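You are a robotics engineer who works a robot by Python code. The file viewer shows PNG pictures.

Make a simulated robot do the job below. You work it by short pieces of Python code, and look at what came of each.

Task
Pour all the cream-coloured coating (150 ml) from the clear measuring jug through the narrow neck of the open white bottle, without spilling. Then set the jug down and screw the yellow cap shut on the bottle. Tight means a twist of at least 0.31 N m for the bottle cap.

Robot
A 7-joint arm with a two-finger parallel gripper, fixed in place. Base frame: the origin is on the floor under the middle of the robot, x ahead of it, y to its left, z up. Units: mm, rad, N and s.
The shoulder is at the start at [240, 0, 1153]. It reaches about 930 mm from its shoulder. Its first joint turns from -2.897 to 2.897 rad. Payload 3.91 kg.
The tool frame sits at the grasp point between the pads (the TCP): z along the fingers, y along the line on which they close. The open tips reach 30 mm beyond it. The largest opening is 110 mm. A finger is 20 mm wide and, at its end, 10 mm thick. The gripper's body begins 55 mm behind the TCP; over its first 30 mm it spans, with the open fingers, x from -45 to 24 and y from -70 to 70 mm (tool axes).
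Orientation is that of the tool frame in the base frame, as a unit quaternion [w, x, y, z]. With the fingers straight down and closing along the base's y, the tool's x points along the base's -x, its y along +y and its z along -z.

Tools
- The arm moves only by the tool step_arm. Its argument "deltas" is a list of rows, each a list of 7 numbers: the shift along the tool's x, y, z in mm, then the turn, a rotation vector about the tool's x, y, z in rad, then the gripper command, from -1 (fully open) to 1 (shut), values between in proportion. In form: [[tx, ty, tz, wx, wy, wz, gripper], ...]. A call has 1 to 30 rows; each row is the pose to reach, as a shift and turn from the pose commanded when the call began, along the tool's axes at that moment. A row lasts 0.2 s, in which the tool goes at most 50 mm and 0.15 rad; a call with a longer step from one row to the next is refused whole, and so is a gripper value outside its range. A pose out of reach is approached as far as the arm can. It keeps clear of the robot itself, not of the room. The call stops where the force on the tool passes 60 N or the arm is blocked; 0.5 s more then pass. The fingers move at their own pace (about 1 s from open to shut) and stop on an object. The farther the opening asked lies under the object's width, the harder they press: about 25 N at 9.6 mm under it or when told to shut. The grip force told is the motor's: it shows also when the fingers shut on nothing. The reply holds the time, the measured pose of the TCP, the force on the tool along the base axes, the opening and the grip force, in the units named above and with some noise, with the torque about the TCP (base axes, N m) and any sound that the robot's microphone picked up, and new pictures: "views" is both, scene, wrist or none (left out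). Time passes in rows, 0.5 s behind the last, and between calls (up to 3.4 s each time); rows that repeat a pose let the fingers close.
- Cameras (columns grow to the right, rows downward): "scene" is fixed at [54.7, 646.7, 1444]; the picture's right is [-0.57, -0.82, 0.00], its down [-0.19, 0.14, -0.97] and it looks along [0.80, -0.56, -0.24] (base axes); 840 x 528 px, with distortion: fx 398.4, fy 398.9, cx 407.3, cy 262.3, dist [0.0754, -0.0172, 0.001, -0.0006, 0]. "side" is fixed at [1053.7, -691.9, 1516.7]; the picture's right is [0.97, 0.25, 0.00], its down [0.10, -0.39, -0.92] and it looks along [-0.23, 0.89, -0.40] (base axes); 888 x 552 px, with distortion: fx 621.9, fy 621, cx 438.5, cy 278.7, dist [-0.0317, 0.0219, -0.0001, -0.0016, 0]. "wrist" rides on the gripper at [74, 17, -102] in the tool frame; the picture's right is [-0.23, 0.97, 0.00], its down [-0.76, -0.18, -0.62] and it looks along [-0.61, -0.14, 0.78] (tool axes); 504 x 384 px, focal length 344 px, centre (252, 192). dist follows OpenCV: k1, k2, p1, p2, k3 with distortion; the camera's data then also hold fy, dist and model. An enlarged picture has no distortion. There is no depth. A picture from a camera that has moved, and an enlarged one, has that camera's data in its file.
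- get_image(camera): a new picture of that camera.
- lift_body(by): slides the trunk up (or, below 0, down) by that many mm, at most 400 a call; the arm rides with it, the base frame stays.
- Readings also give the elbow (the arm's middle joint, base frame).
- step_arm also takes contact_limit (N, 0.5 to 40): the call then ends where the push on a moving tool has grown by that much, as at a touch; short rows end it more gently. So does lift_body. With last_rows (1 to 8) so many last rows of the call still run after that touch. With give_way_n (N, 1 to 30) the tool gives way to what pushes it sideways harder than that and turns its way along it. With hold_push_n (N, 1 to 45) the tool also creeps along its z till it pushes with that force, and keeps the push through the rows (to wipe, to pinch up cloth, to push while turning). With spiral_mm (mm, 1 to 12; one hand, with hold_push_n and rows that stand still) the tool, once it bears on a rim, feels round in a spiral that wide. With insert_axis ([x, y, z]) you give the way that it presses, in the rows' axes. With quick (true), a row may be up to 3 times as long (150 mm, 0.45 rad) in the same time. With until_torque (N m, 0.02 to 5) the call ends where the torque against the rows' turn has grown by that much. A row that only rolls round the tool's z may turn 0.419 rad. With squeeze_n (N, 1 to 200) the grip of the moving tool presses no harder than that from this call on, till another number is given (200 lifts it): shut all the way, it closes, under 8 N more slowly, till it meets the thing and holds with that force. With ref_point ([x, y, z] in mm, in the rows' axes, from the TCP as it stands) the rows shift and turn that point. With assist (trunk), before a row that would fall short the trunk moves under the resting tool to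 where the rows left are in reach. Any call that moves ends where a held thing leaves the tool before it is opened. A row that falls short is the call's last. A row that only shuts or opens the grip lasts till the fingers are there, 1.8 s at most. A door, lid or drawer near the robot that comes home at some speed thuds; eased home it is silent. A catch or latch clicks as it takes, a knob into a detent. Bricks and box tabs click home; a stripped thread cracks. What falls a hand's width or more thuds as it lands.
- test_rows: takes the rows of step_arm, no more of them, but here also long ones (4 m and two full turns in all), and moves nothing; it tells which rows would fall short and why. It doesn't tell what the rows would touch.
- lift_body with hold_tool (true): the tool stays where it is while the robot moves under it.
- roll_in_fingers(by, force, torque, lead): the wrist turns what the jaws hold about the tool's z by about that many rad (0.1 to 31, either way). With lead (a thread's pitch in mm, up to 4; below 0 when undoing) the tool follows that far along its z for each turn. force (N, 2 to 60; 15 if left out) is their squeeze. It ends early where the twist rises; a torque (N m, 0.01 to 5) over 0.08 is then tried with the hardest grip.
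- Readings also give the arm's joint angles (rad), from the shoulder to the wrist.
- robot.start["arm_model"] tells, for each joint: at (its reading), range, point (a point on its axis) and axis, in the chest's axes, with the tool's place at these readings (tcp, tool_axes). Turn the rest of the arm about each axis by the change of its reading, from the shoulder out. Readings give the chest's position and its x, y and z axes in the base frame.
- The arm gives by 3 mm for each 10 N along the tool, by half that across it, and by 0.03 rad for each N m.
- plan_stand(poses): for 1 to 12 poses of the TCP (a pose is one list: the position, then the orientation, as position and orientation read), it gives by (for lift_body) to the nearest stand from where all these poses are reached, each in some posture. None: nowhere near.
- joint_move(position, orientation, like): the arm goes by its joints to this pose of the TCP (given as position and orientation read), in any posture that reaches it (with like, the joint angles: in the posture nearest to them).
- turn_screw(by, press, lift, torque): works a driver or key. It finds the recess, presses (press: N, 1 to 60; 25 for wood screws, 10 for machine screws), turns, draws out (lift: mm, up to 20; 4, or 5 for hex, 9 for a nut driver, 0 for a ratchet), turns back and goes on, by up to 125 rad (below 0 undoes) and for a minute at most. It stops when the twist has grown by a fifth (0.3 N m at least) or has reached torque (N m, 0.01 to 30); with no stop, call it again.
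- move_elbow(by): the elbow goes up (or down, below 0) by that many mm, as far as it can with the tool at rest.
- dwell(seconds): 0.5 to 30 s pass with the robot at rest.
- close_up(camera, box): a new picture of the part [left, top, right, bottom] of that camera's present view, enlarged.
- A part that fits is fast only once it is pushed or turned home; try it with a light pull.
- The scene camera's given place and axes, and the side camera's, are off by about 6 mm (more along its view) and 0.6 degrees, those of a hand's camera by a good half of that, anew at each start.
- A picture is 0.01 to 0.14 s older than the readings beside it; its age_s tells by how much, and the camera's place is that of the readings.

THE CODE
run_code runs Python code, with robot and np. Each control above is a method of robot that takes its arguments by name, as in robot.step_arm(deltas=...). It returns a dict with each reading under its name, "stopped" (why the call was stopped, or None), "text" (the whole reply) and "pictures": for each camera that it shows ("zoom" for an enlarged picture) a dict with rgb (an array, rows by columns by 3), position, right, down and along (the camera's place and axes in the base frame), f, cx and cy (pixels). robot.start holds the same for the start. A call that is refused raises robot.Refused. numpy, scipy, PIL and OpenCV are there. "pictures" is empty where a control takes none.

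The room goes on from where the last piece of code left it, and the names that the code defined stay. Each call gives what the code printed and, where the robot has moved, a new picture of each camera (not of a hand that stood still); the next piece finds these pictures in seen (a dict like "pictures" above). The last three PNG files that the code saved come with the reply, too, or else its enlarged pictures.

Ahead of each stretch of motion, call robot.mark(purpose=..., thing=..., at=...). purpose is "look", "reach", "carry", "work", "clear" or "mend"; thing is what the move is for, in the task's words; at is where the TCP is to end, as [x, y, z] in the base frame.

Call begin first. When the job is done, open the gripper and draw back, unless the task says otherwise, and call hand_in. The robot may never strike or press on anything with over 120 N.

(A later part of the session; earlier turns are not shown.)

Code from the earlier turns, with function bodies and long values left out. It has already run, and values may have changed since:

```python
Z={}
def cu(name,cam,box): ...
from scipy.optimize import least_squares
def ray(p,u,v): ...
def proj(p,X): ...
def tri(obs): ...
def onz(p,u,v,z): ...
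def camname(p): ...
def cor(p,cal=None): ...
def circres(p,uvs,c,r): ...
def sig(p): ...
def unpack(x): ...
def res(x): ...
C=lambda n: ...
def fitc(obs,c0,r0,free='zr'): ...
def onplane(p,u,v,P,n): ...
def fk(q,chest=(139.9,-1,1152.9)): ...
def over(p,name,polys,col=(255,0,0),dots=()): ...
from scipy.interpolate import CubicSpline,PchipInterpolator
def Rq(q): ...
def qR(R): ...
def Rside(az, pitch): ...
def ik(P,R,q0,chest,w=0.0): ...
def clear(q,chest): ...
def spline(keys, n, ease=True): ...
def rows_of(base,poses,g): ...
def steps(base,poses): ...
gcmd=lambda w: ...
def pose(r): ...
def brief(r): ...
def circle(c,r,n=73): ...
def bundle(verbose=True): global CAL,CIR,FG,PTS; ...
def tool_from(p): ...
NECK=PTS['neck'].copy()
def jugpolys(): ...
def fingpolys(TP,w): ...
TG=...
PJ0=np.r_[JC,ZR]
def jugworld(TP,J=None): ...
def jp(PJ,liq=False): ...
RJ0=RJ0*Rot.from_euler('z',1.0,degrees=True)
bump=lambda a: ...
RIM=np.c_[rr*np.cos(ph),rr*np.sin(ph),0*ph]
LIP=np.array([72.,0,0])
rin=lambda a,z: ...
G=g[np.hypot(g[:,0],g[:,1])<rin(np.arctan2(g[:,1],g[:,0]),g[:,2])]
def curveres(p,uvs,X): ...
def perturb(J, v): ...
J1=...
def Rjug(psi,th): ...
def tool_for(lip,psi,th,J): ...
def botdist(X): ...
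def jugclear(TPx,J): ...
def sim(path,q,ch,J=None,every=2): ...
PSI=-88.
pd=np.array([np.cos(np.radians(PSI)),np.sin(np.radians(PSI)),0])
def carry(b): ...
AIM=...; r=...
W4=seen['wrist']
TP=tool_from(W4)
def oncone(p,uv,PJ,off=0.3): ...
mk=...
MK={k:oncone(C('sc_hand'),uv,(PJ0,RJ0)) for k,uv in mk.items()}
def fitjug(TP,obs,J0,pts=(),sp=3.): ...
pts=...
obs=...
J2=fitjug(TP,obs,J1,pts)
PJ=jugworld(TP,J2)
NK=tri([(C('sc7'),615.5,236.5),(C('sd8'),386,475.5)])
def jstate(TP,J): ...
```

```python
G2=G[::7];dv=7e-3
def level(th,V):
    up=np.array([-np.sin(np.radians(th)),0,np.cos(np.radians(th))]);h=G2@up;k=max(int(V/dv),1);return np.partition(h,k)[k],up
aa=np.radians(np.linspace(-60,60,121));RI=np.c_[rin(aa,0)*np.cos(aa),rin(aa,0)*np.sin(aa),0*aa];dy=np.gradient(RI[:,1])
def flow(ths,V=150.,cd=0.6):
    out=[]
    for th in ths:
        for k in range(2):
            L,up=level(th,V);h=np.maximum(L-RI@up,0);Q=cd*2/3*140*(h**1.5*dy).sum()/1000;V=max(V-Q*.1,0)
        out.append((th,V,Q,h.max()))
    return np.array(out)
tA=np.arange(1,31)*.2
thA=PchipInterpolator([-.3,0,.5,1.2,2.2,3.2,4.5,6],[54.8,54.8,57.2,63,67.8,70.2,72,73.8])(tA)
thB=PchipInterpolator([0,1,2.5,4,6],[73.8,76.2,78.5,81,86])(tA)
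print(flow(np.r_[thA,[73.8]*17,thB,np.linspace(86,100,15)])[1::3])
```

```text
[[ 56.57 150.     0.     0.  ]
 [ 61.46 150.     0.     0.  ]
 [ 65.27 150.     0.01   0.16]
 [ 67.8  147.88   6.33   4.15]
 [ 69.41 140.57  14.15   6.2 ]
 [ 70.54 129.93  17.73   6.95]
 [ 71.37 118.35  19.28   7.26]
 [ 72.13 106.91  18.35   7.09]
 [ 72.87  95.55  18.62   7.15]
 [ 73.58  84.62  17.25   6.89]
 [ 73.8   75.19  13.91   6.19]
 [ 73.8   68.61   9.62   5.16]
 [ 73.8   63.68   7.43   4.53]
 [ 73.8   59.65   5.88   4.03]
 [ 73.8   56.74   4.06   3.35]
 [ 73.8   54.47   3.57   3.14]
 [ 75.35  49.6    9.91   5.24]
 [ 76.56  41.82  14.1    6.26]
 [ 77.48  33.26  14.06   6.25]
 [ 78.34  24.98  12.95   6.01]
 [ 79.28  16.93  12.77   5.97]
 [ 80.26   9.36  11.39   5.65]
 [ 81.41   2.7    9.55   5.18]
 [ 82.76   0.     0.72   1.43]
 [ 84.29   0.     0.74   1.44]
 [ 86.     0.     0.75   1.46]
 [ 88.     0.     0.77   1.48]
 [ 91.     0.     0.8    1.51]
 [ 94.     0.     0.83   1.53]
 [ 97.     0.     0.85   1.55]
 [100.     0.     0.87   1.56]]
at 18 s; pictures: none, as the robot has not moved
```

```python
sd=np.cross([0,0,1],pd)
thA=PchipInterpolator([-.3,0,.5,1.2,2.2,3.2,4.5,6],[54.8,54.8,57,62.6,67.4,69.7,71.5,73.3])(tA)
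l0=PJ[0]+PJ[1].apply(LIP);LT=NECK-6.5*pd+[0,0,9]
s=np.clip(tA/1.3,0,1);s=s*s*(3-2*s)
path=[tool_for(l0+(LT-l0)*si,PSI,t,J2) for si,t in zip(s,thA)]
print(steps(TP,path),min(jugclear(p,J2) for p in path))
rows=rows_of(TP,path,1);t=robot.test_rows(deltas=rows);print(t['text'])
if 'every row' in t['text']:
    robot.mark(purpose='work',thing='coating',at=[float(a) for a in path[-1][0]])
    r=robot.step_arm(deltas=rows,views='wrist');brief(r);AIM=path[-1];TP=tool_from(r['pictures']['wrist']);jstate(TP,J2)
    a=cu('sd9','side',[360,230,450,310]);a=cu('sc9','scene',[320,295,420,360])
```

```text
(np.float64(5.177896829594528), 0.03128420134444224) 8.999999999999773
every row is in reach
time_s: 24.4
position: [726.6, 326.7, 1232.8]
orientation: [0.491, 0.358, 0.65, 0.457]
force: [-0.7, -0.3, -3.8]
wrist_torque: [0.03, 0.06, 0.02]
opening: 9.7
grasp_force: 24.8
joint angles: [0.284, 1.805, -1.166, 2.005, -2.649, 1.597, -0.569]
elbow: [584.2, -63.9, 1149.0]
joints allow a turn about the tool's z of: [3.84, -2.618]
trunk travel left (down, up): [-568.0, 114.0]
chest position: [140.3, 0.6, 1053.4]
chest axes: [[1.0, 0.0, -0.0002], [0.0, 1.0, -0.0001], [0.0002, 0.0001, 1.0]]
lip along -7.5 side 0.4 up 7.7 tilt 73.4 az -88.0 bank 0.4
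sd9 (549, 888, 3) {'position': array([1053.7, -691.9, 1516.7]), 'right': array([0.97, 0.25, 0.  ]), 'down': array([ 0.1 , -0.39, -0.92]), 'along': array([-0.23,  0.89, -0.4 ]), 'f': 4265.9, 'cx': 673.6, 'cy': 334.5, 'age_s': 0.045}
sc9 (526, 840, 3) {'position': array([  54.7,  646.7, 1444. ]), 'right': array([-0.57, -0.82,  0.  ]), 'down': array([-0.19,  0.14, -0.97]), 'along': array([ 0.8 , -0.56, -0.24]), 'f': 3245.9, 'cx': 722.2, 'cy': -264.9, 'age_s': 0.05}
at 26 s; pictures: scene, wrist, side, sd9.png, sc9.png
```

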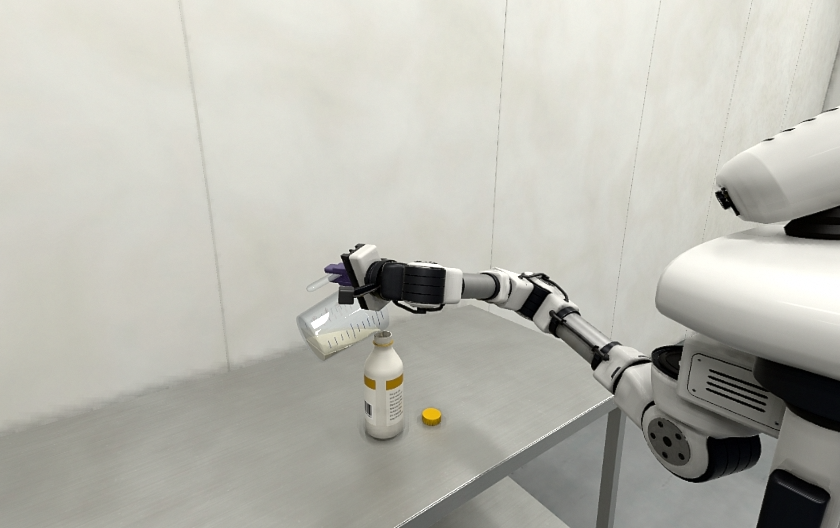

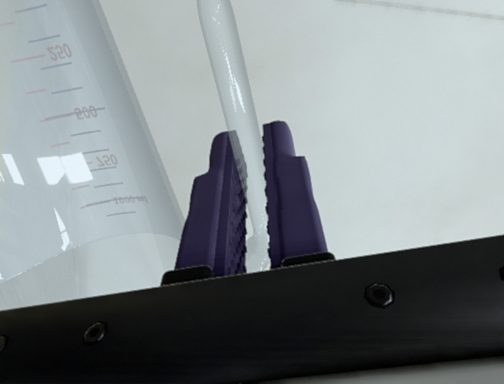

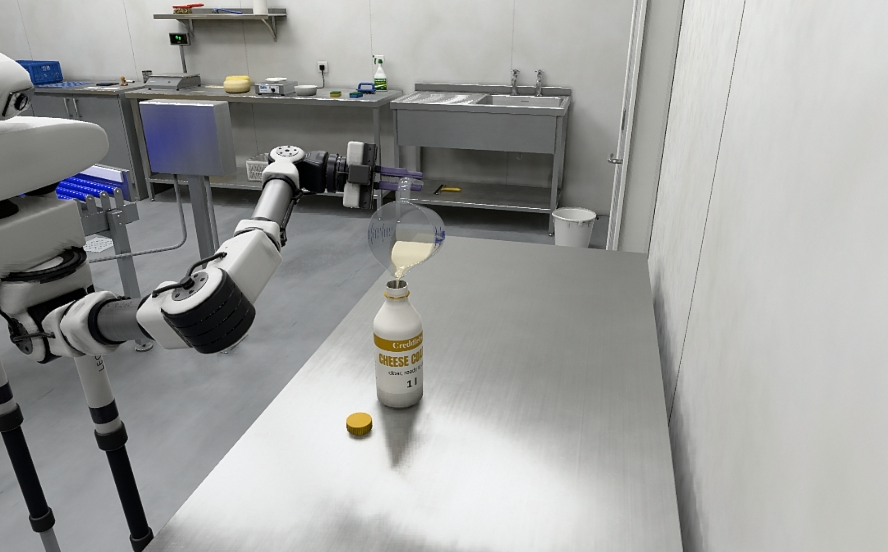

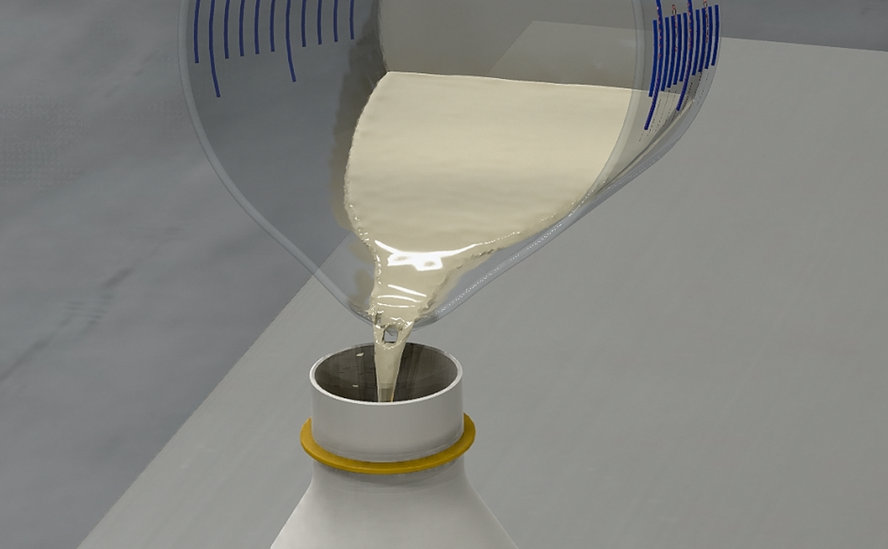

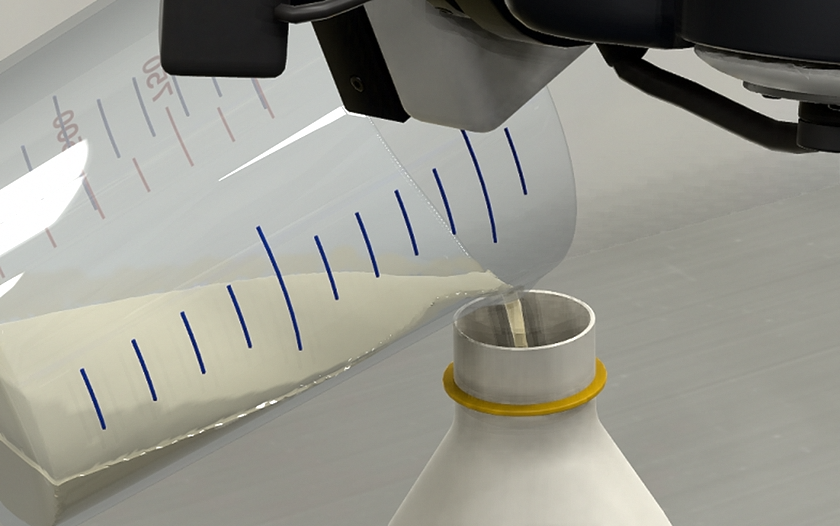

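```python
def pour(th1,n=30,LT1=None,prof=None):
    global r,TP,AIM
    PJ=jugworld(TP,J2);l0=PJ[0]+PJ[1].apply(LIP);th0=np.degrees(np.arccos(PJ[1].apply([0,0,1])[2]))
    t=np.arange(1,n+1)/n;s=np.clip(t*n/5,0,1);L1=LT if LT1 is None else LT1
    path=[tool_for(l0+(L1-l0)*si,PSI,th0+(th1-th0)*ti,J2) for si,ti in zip(s,t if prof is None else prof(t))]
    rows=rows_of(TP,path,1);tt=robot.test_rows(deltas=rows);assert 'every row' in tt['text'],tt['text']
    robot.mark(purpose='work',thing='coating',at=[float(a) for a in path[-1][0]])
    r=robot.step_arm(deltas=rows,views='wrist');brief(r);AIM=path[-1];TP=tool_from(r['pictures']['wrist']);jstate(TP,J2)
LT=NECK-6.5*pd+[0,0,8.5]
pour(83.5,prof=lambda t:0.8*t+0.2*t*t)
a=cu('sd9','side',[360,230,450,310]);a=cu('sc9','scene',[300,285,420,360])
```

```text
time_s: 37.0
position: [728.2, 297.8, 1248.1]
orientation: [0.453, 0.404, 0.61, 0.509]
force: [-0.5, 0.5, -2.3]
wrist_torque: [-0.03, 0.0, 0.03]
opening: 9.6
grasp_force: 24.5
joint angles: [0.363, 1.789, -1.114, 2.049, -2.644, 1.562, -0.431]
elbow: [578.5, -95.1, 1148.8]
joints allow a turn about the tool's z of: [3.665, -2.793]
trunk travel left (down, up): [-568.0, 114.0]
chest position: [140.2, 0.6, 1053.7]
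chest axes: [[1.0, 0.0, -0.0001], [0.0, 1.0, -0.0001], [0.0001, 0.0001, 1.0]]
lip along -4.9 side 0.6 up 9.0 tilt 83.6 az -88.2 bank -0.1
sd9 (549, 888, 3) {'position': array([1053.7, -691.9, 1516.7]), 'right': array([0.97, 0.25, 0.  ]), 'down': array([ 0.1 , -0.39, -0.92]), 'along': array([-0.23,  0.89, -0.4 ]), 'f': 4265.9, 'cx': 673.6, 'cy': 334.5, 'age_s': 0.04}
sc9 (526, 840, 3) {'position': array([  54.7,  646.7, 1444. ]), 'right': array([-0.57, -0.82,  0.  ]), 'down': array([-0.19,  0.14, -0.97]), 'along': array([ 0.8 , -0.56, -0.24]), 'f': 2804.9, 'cx': 750.7, 'cy': -158.0, 'age_s': 0.044}
at 39 s; pictures: scene, wrist, side, sd9.png, sc9.png
```

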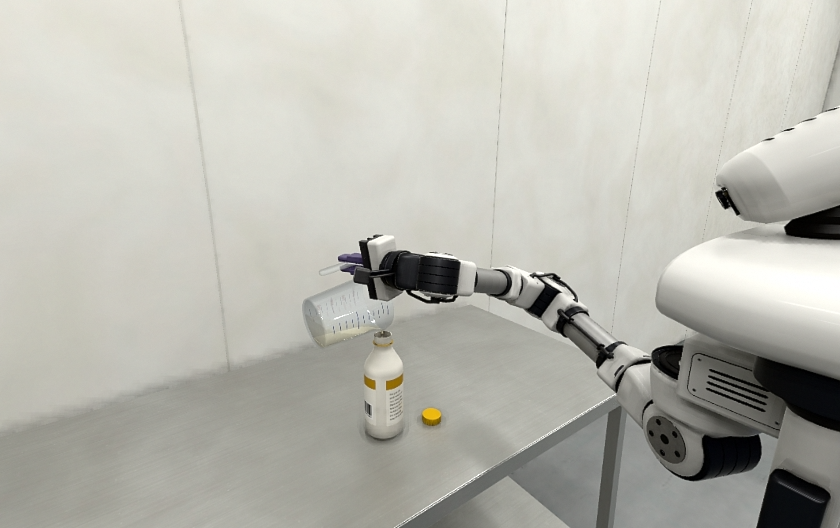

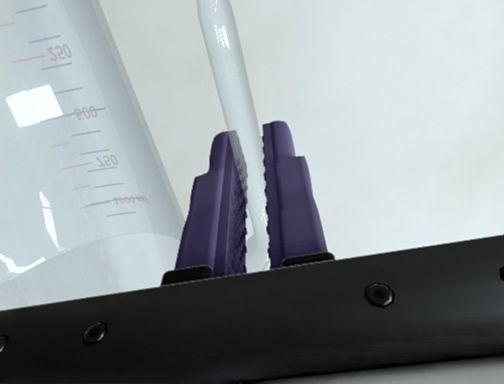

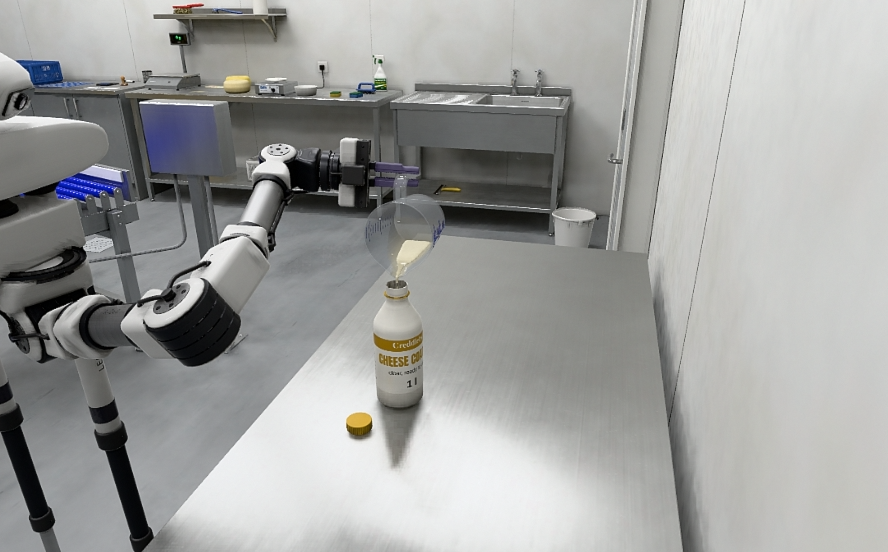

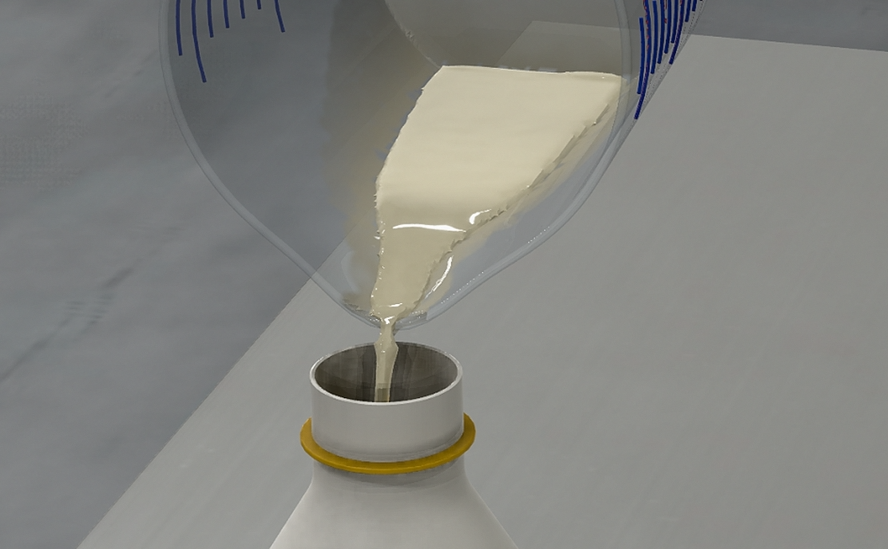

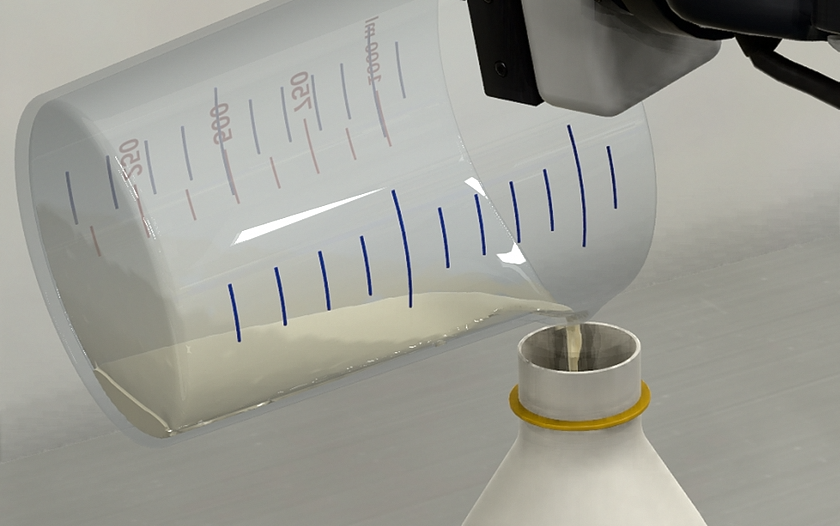

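```python
LT=NECK-5.0*pd+[0,0,8.5]
pour(114,prof=PchipInterpolator([0,.25,.5,.8,1],[0,.13,.38,.83,1]))
a=cu('sd9','side',[345,180,465,310]);a=cu('sc9','scene',[300,260,430,360])
```

```text
time_s: 48.1
position: [730.3, 205.6, 1258.1]
orientation: [0.324, 0.51, 0.459, 0.651]
force: [0.9, 0.1, -1.3]
wrist_torque: [-0.11, -0.03, 0.0]
opening: 9.6
grasp_force: 24.7
joint angles: [0.529, 1.532, -0.949, 2.224, -2.787, 1.492, -0.126]
elbow: [563.5, -155.0, 1061.3]
joints allow a turn about the tool's z of: [3.316, -3.491]
trunk travel left (down, up): [-568.0, 114.0]
chest position: [140.2, 0.5, 1053.7]
chest axes: [[1.0, 0.0, -0.0001], [0.0, 1.0, 0.0001], [0.0001, -0.0001, 1.0]]
lip along -5.6 side -0.2 up 7.9 tilt 114.2 az -87.7 bank 0.2
sd9 (549, 888, 3) {'position': array([1053.7, -691.9, 1516.7]), 'right': array([0.97, 0.25, 0.  ]), 'down': array([ 0.1 , -0.39, -0.92]), 'along': array([-0.23,  0.89, -0.4 ]), 'f': 2621.0, 'cx': 585.1, 'cy': 417.0, 'age_s': 0.021}
sc9 (526, 840, 3) {'position': array([  54.7,  646.7, 1444. ]), 'right': array([-0.57, -0.82,  0.  ]), 'down': array([-0.19,  0.14, -0.97]), 'along': array([ 0.8 , -0.56, -0.24]), 'f': 2109.1, 'cx': 642.2, 'cy': 12.0, 'age_s': 0.033}
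at 50 s; pictures: scene, wrist, side, sd9.png, sc9.png
```

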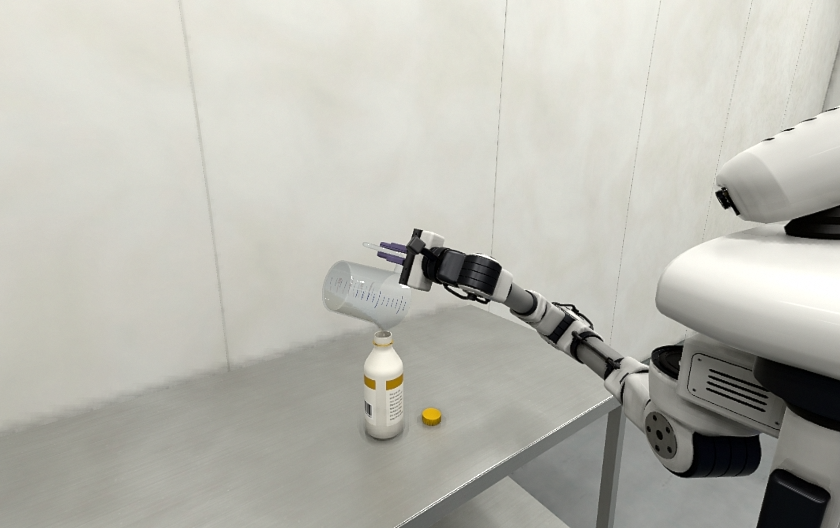

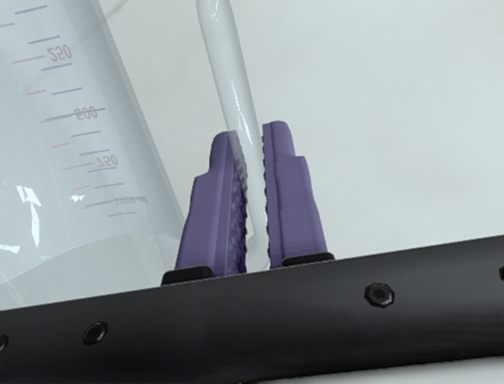

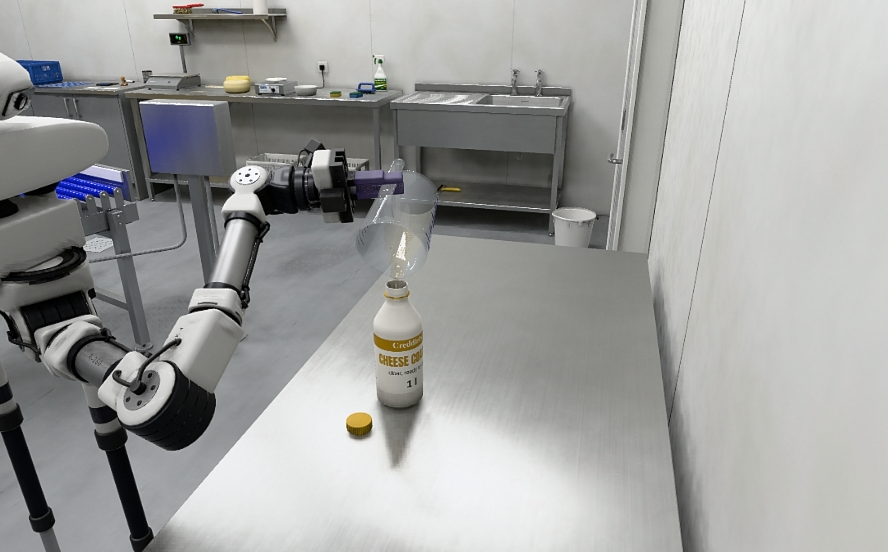

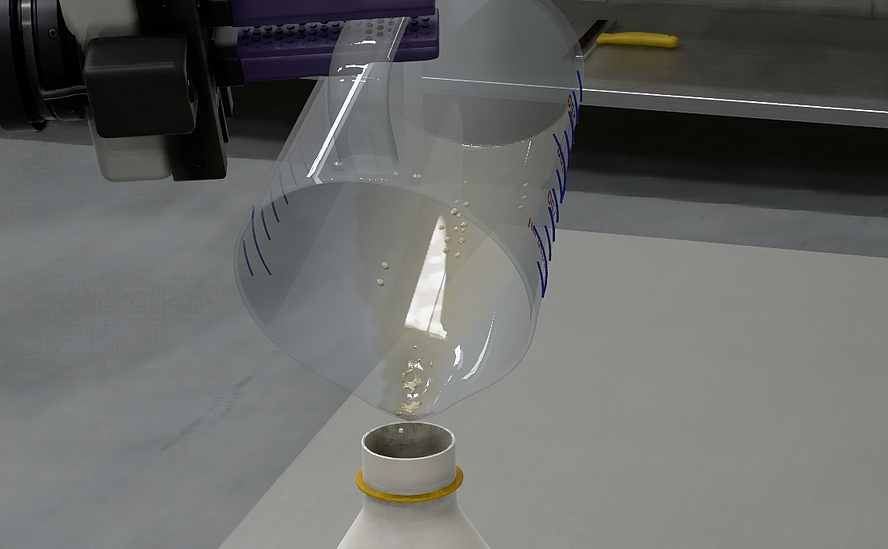

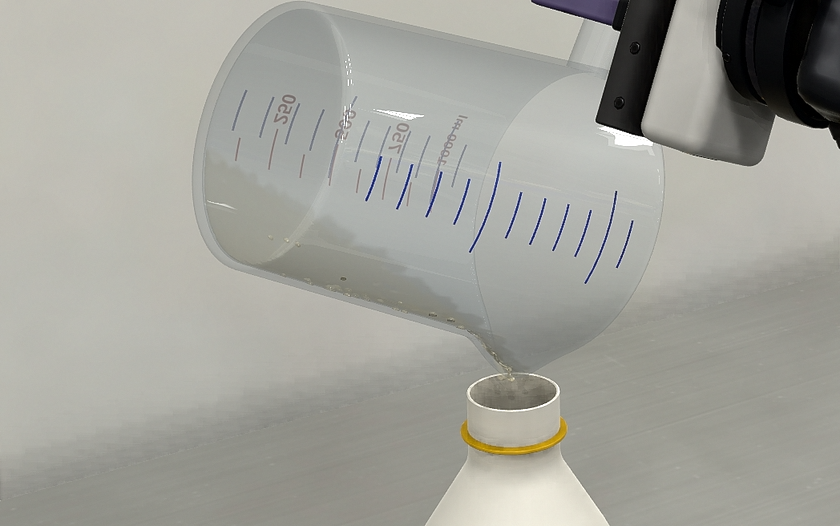

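```python
a=cu('sd9','side',[360,215,450,305]);a=cu('sc9','scene',[315,280,415,350])
```

```text
sd9 (549, 888, 3) {'position': array([1053.7, -691.9, 1516.7]), 'right': array([0.97, 0.25, 0.  ]), 'down': array([ 0.1 , -0.39, -0.92]), 'along': array([-0.23,  0.89, -0.4 ]), 'f': 3790.2, 'cx': 648.0, 'cy': 388.6, 'age_s': 0.04}
sc9 (526, 840, 3) {'position': array([  54.7,  646.7, 1444. ]), 'right': array([-0.57, -0.82,  0.  ]), 'down': array([-0.19,  0.14, -0.97]), 'along': array([ 0.8 , -0.56, -0.24]), 'f': 3007.5, 'cx': 737.5, 'cy': -132.6, 'age_s': 0.035}
at 53 s; pictures: sd9.png, sc9.png
```

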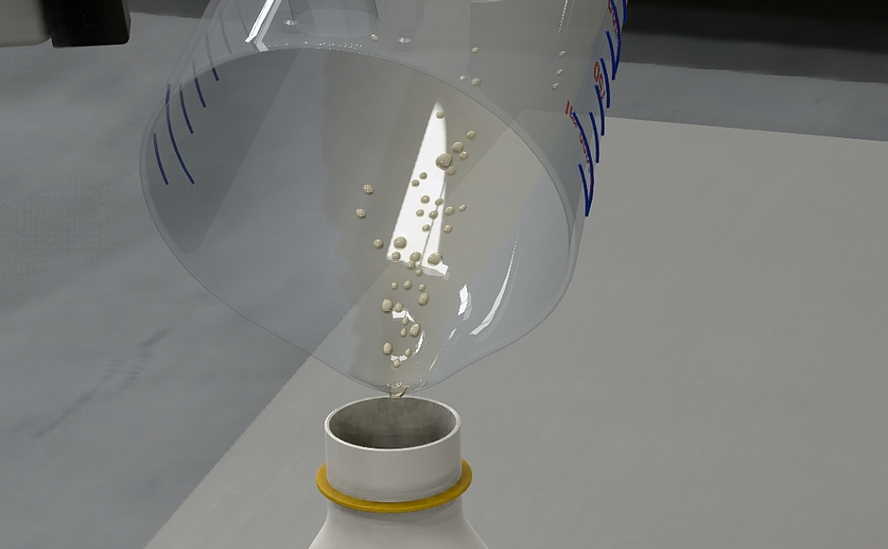

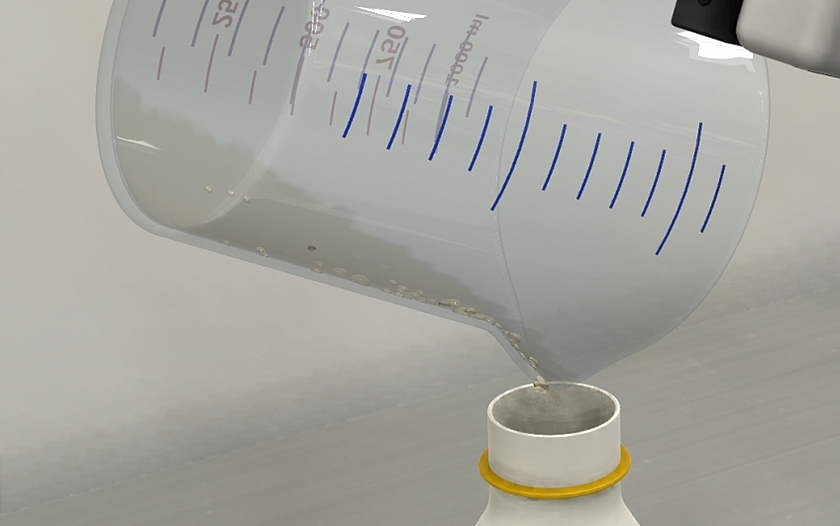

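```python
robot.mark(purpose='work',thing='coating',at=[float(a) for a in TP[0]])
r=robot.dwell(seconds=4);brief(r)
a=cu('sd9','side',[360,215,450,305]);a=cu('sd10','side',[310,265,480,445])
```

```text
time_s: 56.6
position: [730.3, 206.0, 1258.0]
orientation: [0.325, 0.51, 0.459, 0.651]
force: [0.5, 0.9, -1.6]
mean force: [-0.02, -0.01, -1.66]
wrist_torque: [-0.11, 0.01, 0.02]
opening: 9.6
grasp_force: 24.7
joint angles: [0.529, 1.532, -0.949, 2.224, -2.787, 1.492, -0.127]
elbow: [563.5, -155.0, 1061.3]
trunk travel left (down, up): [-568.0, 114.0]
chest position: [140.2, 0.5, 1053.7]
chest axes: [[1.0, 0.0, -0.0001], [0.0, 1.0, 0.0], [0.0001, 0.0, 1.0]]
sd9 (549, 888, 3) {'position': array([1053.7, -691.9, 1516.7]), 'right': array([0.97, 0.25, 0.  ]), 'down': array([ 0.1 , -0.39, -0.92]), 'along': array([-0.23,  0.89, -0.4 ]), 'f': 3790.2, 'cx': 648.0, 'cy': 388.6, 'age_s': 0.038}
sd10 (549, 888, 3) {'position': array([1053.7, -691.9, 1516.7]), 'right': array([0.97, 0.25, 0.  ]), 'down': array([ 0.1 , -0.39, -0.92]), 'along': array([-0.23,  0.89, -0.4 ]), 'f': 1890.0, 'cx': 576.1, 'cy': 41.7, 'age_s': 0.038}
at 57 s; pictures: scene, wrist, side, sd9.png, sd10.png
```

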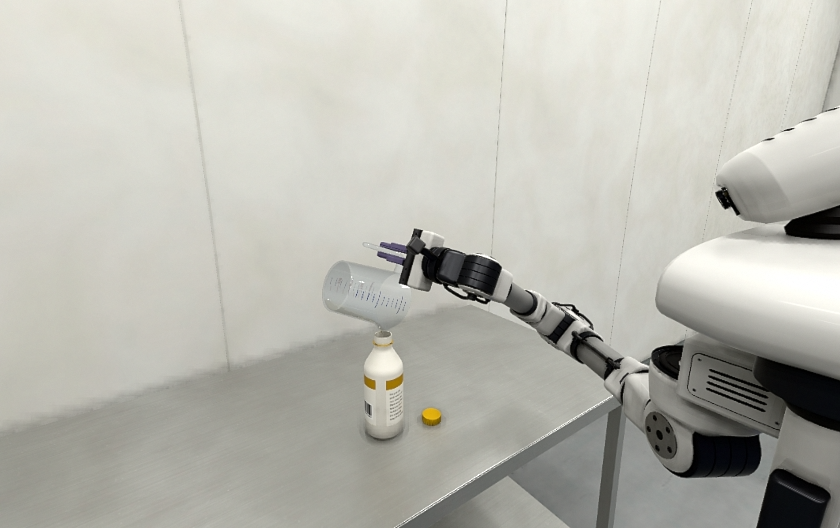

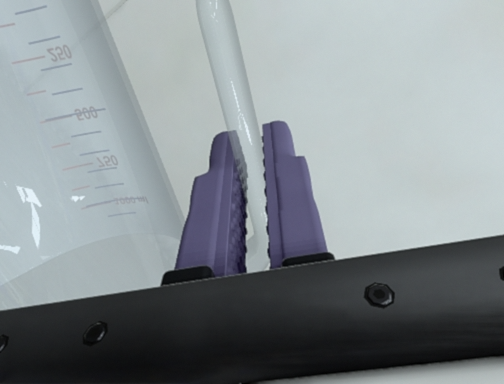

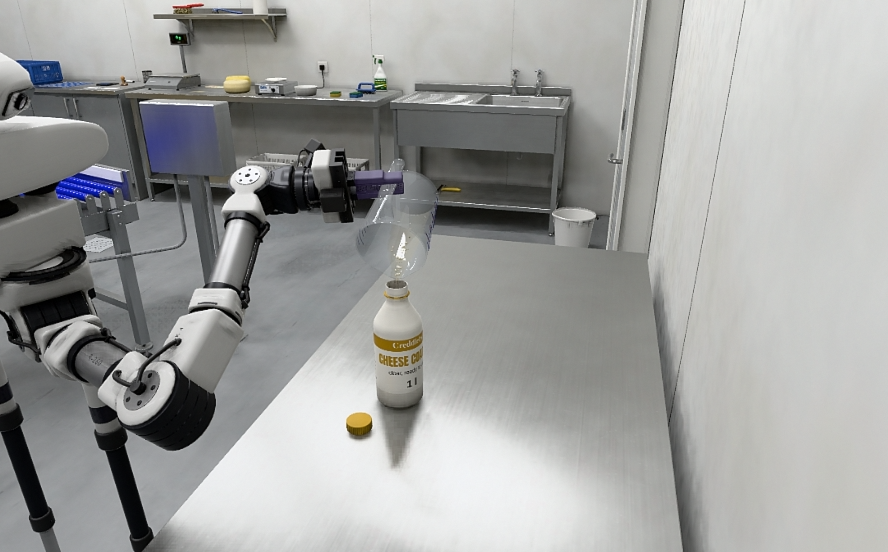

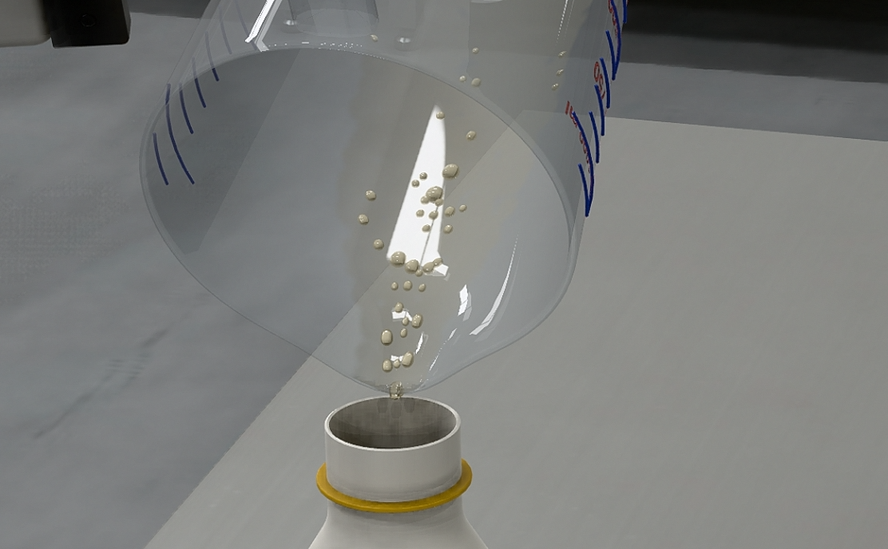

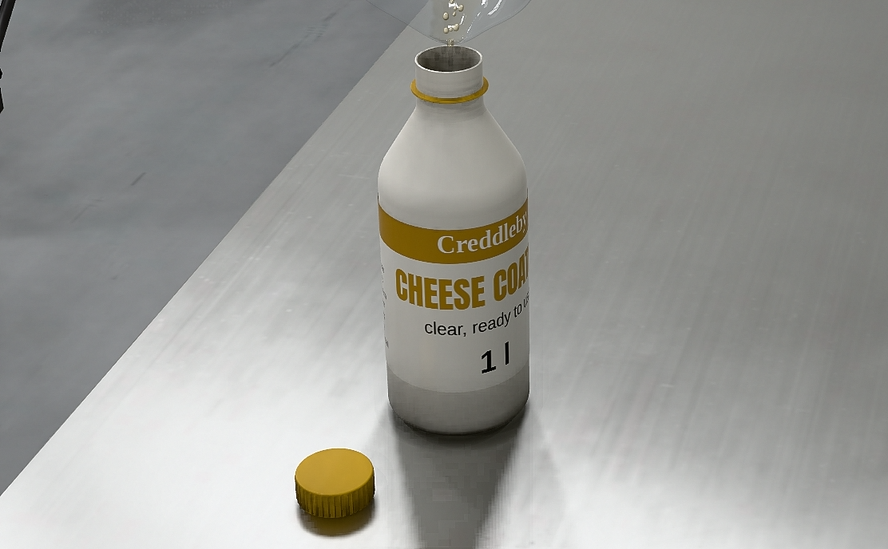

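```python
PJ=jugworld(TP,J2);l0=PJ[0]+PJ[1].apply(LIP)
lip_home=PJ0+RJ0.apply(LIP)+[-6,1,0];HOME=tool_for(lip_home,-100,0,J1);print(HOME[0],TG[0])
keys=[TP,tool_for(l0+[0,0,2],PSI,92,J2),tool_for(l0+[0,0,7],PSI,70,J2),tool_for(NECK+[14,10,42],PSI-1,49,J2),tool_for(NECK+[130,-10,108],-94,22,J2),(np.array([1000,195,1185.]),Rjug(-98,6)*J1[1].inv()),(np.array([1082,122,1085.]),HOME[1]),(HOME[0]+[0,0,14],HOME[1])]
path=spline(keys,30,ease=0.2);print(steps(TP,path),min(jugclear(p,J2) for p in path))
q=sim(path,r['joint angles'],r['chest position'],J2,2)
rows=rows_of(TP,path,1);t=robot.test_rows(deltas=rows);print(t['text'])
```

```text
[1122.16  114.7   943.55] [1129.1   111.68  945.48]
(np.float64(50.744952369433705), 0.13313036261552852) 5.871798680153006
[ 731.  218. 1258.] [ 0.51  1.57 -0.97  2.2  -2.77  1.5  -0.16] 0.0 [ 568. -151. 1072.] 96 jug 7 tilt 111
[ 730.  248. 1258.] [ 0.46  1.66 -1.02  2.15 -2.72  1.52 -0.26] 0.0 [ 573. -132. 1104.] 97 jug 6 tilt 101
[ 729.  288. 1255.] [ 0.39  1.77 -1.09  2.07 -2.65  1.55 -0.4 ] 0.0 [ 576. -103. 1142.] 102 jug 12 tilt 87
[ 727.  327. 1237.] [ 0.3   1.86 -1.19  1.99 -2.6   1.57 -0.54] 0.0 [ 576.  -70. 1169.] 102 jug 13 tilt 73
[ 732.  366. 1223.] [ 0.2   1.94 -1.29  1.88 -2.55  1.58 -0.7 ] 0.0 [ 573.  -31. 1192.] 110 jug 26 tilt 59
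[ 753.  385. 1213.] [ 0.11  2.   -1.4   1.75 -2.49  1.57 -0.91] 0.0 [ 567.   -2. 1208.] 113 jug 43 tilt 44
[ 828.  390. 1207.] [ 0.02  2.01 -1.52  1.48 -2.47  1.47 -1.19] 0.0 [ 566.   29. 1209.] 116 jug 72 tilt 30
[ 893.  384. 1202.] [-0.07  2.   -1.63  1.22 -2.46  1.37 -1.43] 0.0 [ 565.   59. 1201.] 121 jug 109 tilt 18
[ 938.  315. 1197.] [ 0.05  2.   -1.65  1.22 -2.45  1.3  -1.55] 0.0 [ 570.   19. 1202.] 116 jug 128 tilt 12
[ 979.  226. 1190.] [ 0.22  2.   -1.65  1.25 -2.43  1.19 -1.64] 0.0 [ 569.  -36. 1201.] 100 jug 176 tilt 8
[1025.  168. 1168.] [ 0.26  1.95 -1.7   1.15 -2.45  1.08 -1.73] 0.0 [ 573.  -52. 1184.] 105 jug 232 tilt 4
[1072.  126. 1104.] [ 0.24  1.85 -1.77  1.   -2.53  0.96 -1.75] 0.0 [ 587.  -48. 1145.] 94 jug 285 tilt 1
[1102.  117. 1037.] [ 0.17  1.73 -1.83  0.84 -2.61  0.85 -1.71] 0.0 [ 598.  -26. 1103.] 89 jug 310 tilt 0
[1118.  115.  980.] [ 0.11  1.63 -1.86  0.69 -2.68  0.77 -1.65] 0.0 [ 602.   -4. 1066.] 74 jug 322 tilt 0
[1122.  115.  958.] [ 0.08  1.6  -1.88  0.63 -2.71  0.73 -1.63] 0.0 [ 602.    6. 1052.] 68 jug 325 tilt 0
every row is in reach
at 57 s; pictures: scene, wrist, side
```

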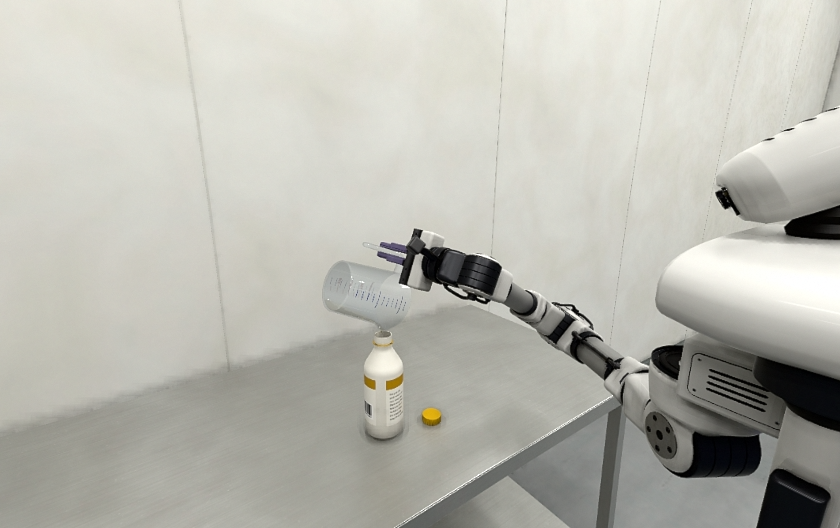

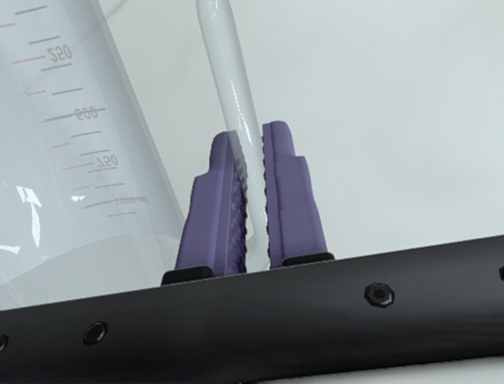

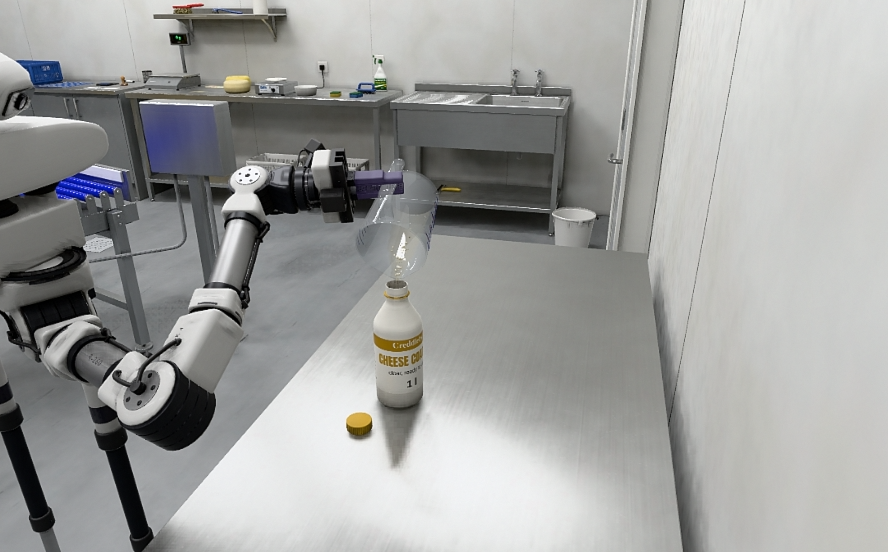

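```python
t=np.arange(1,14)/13;s=t*t*(3-2*t)
p1=[tool_for(l0+[0,0,18*si],PSI,114.2+(58-114.2)*si,J2) for si in s]
keys=[p1[-1],tool_for(NECK+[30,14,56],PSI-1,44,J2),tool_for(NECK+[135,-10,108],-94,22,J2),(np.array([1000,195,1185.]),Rjug(-98,6)*J1[1].inv()),(np.array([1082,122,1085.]),HOME[1]),(HOME[0]+[0,0,12],HOME[1])]
p2=spline(keys,26,ease=0.25);print(steps(TP,p1),steps(p1[-1],p2),min(jugclear(p,J2) for p in p1),min(jugclear(p,J2) for p in p2))
robot.mark(purpose='carry',thing='measuring jug',at=[float(a) for a in HOME[0]])
r=robot.step_arm(deltas=rows_of(TP,p1,1));print(r['stopped'],r['position'],r['elbow'])
rows=rows_of(p1[-1],p2,1);t=robot.test_rows(deltas=rows);print(t['text'])
if 'every row' in t['text'] and not r['stopped']:
    r=robot.step_arm(deltas=rows,views='wrist');brief(r);TP=tool_from(r['pictures']['wrist']);print(TP[0],p2[-1][0])
    a=cu('sd11','side',[540,385,700,552]);over(a,'sd11',jp(jugworld(TP,J1)))
```

```text
(np.float64(19.20646847148528), 0.11295465863635241) (np.float64(41.84845845524548), 0.10750665433847674) 8.231099212656545 26.19177051914131
None [725.9, 363.8, 1220.5] [572.1, -33.6, 1194.7]
every row is in reach
time_s: 65.1
position: [1120.3, 113.4, 953.4]
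orientation: [0.612, 0.072, 0.783, -0.082]
force: [-0.7, -0.1, -1.3]
wrist_torque: [0.16, -0.03, 0.03]
opening: 9.5
grasp_force: 24.9
joint angles: [0.075, 1.597, -1.92, 0.639, -2.693, 0.738, -1.597]
elbow: [601.2, 3.9, 1057.5]
joints allow a turn about the tool's z of: [4.712, -1.571]
trunk travel left (down, up): [-568.0, 114.0]
chest position: [140.9, -0.1, 1059.8]
chest axes: [[1.0, 0.0, -0.0003], [0.0, 1.0, 0.0], [0.0003, 0.0, 1.0]]
[1121.54  113.28  953.01] [1122.16  114.7   955.55]
sd11 (549, 888, 3) {'position': array([1053.7, -691.9, 1516.7]), 'right': array([0.97, 0.25, 0.  ]), 'down': array([ 0.1 , -0.39, -0.92]), 'along': array([-0.23,  0.89, -0.4 ]), 'f': 2011.9, 'cx': -148.7, 'cy': -345.3, 'age_s': 0.024}
at 65 s; pictures: scene, wrist, side, sd11.png
```

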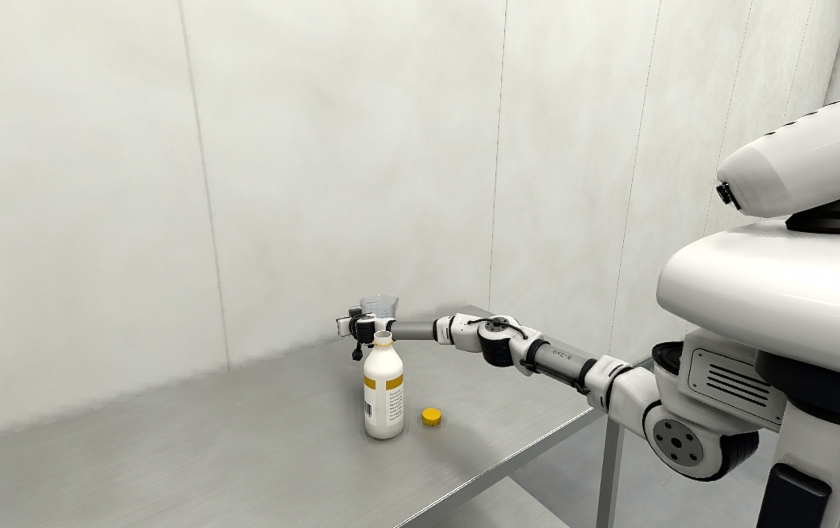

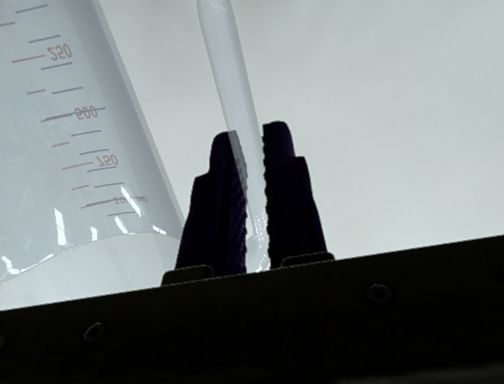

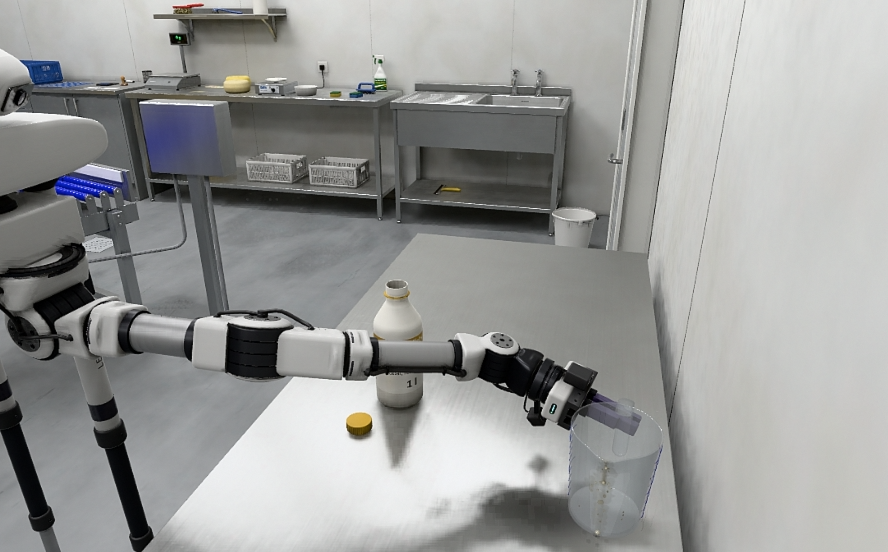

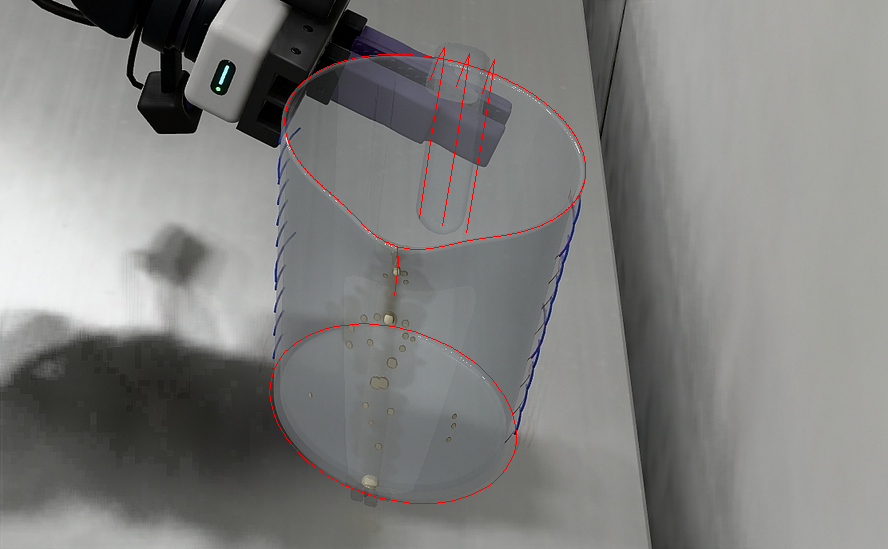

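```python
path=[(TP[0]+[0,0,-d],TP[1]) for d in(3,6,8,9.5,11,12.5)]
robot.mark(purpose='carry',thing='measuring jug',at=[float(a) for a in HOME[0]])
r=robot.step_arm(deltas=rows_of(TP,path,1),contact_limit=3,views='wrist');brief(r);TP=tool_from(r['pictures']['wrist']);print(TP[0])
```

```text
time_s: 66.8
position: [1119.9, 114.9, 945.4]
orientation: [0.614, 0.071, 0.782, -0.083]
force: [0.5, 0.2, 0.3]
wrist_torque: [0.07, -0.08, 0.02]
opening: 9.5
grasp_force: 25.0
joint angles: [0.063, 1.588, -1.958, 0.627, -2.695, 0.73, -1.56]
elbow: [604.2, 8.2, 1053.4]
joints allow a turn about the tool's z of: [4.712, -1.571]
trunk travel left (down, up): [-580.0, 103.0]
chest position: [140.0, -0.4, 1065.0]
chest axes: [[1.0, 0.0, 0.0], [0.0, 1.0, 0.0], [0.0, 0.0, 1.0]]
stopped in row 6: the force on the tool changed by as much as was asked; the commanded pose now lies on the row's line, as far along as the tool got
[1120.63  114.75  946.62]
at 67 s; pictures: scene, wrist, side
```

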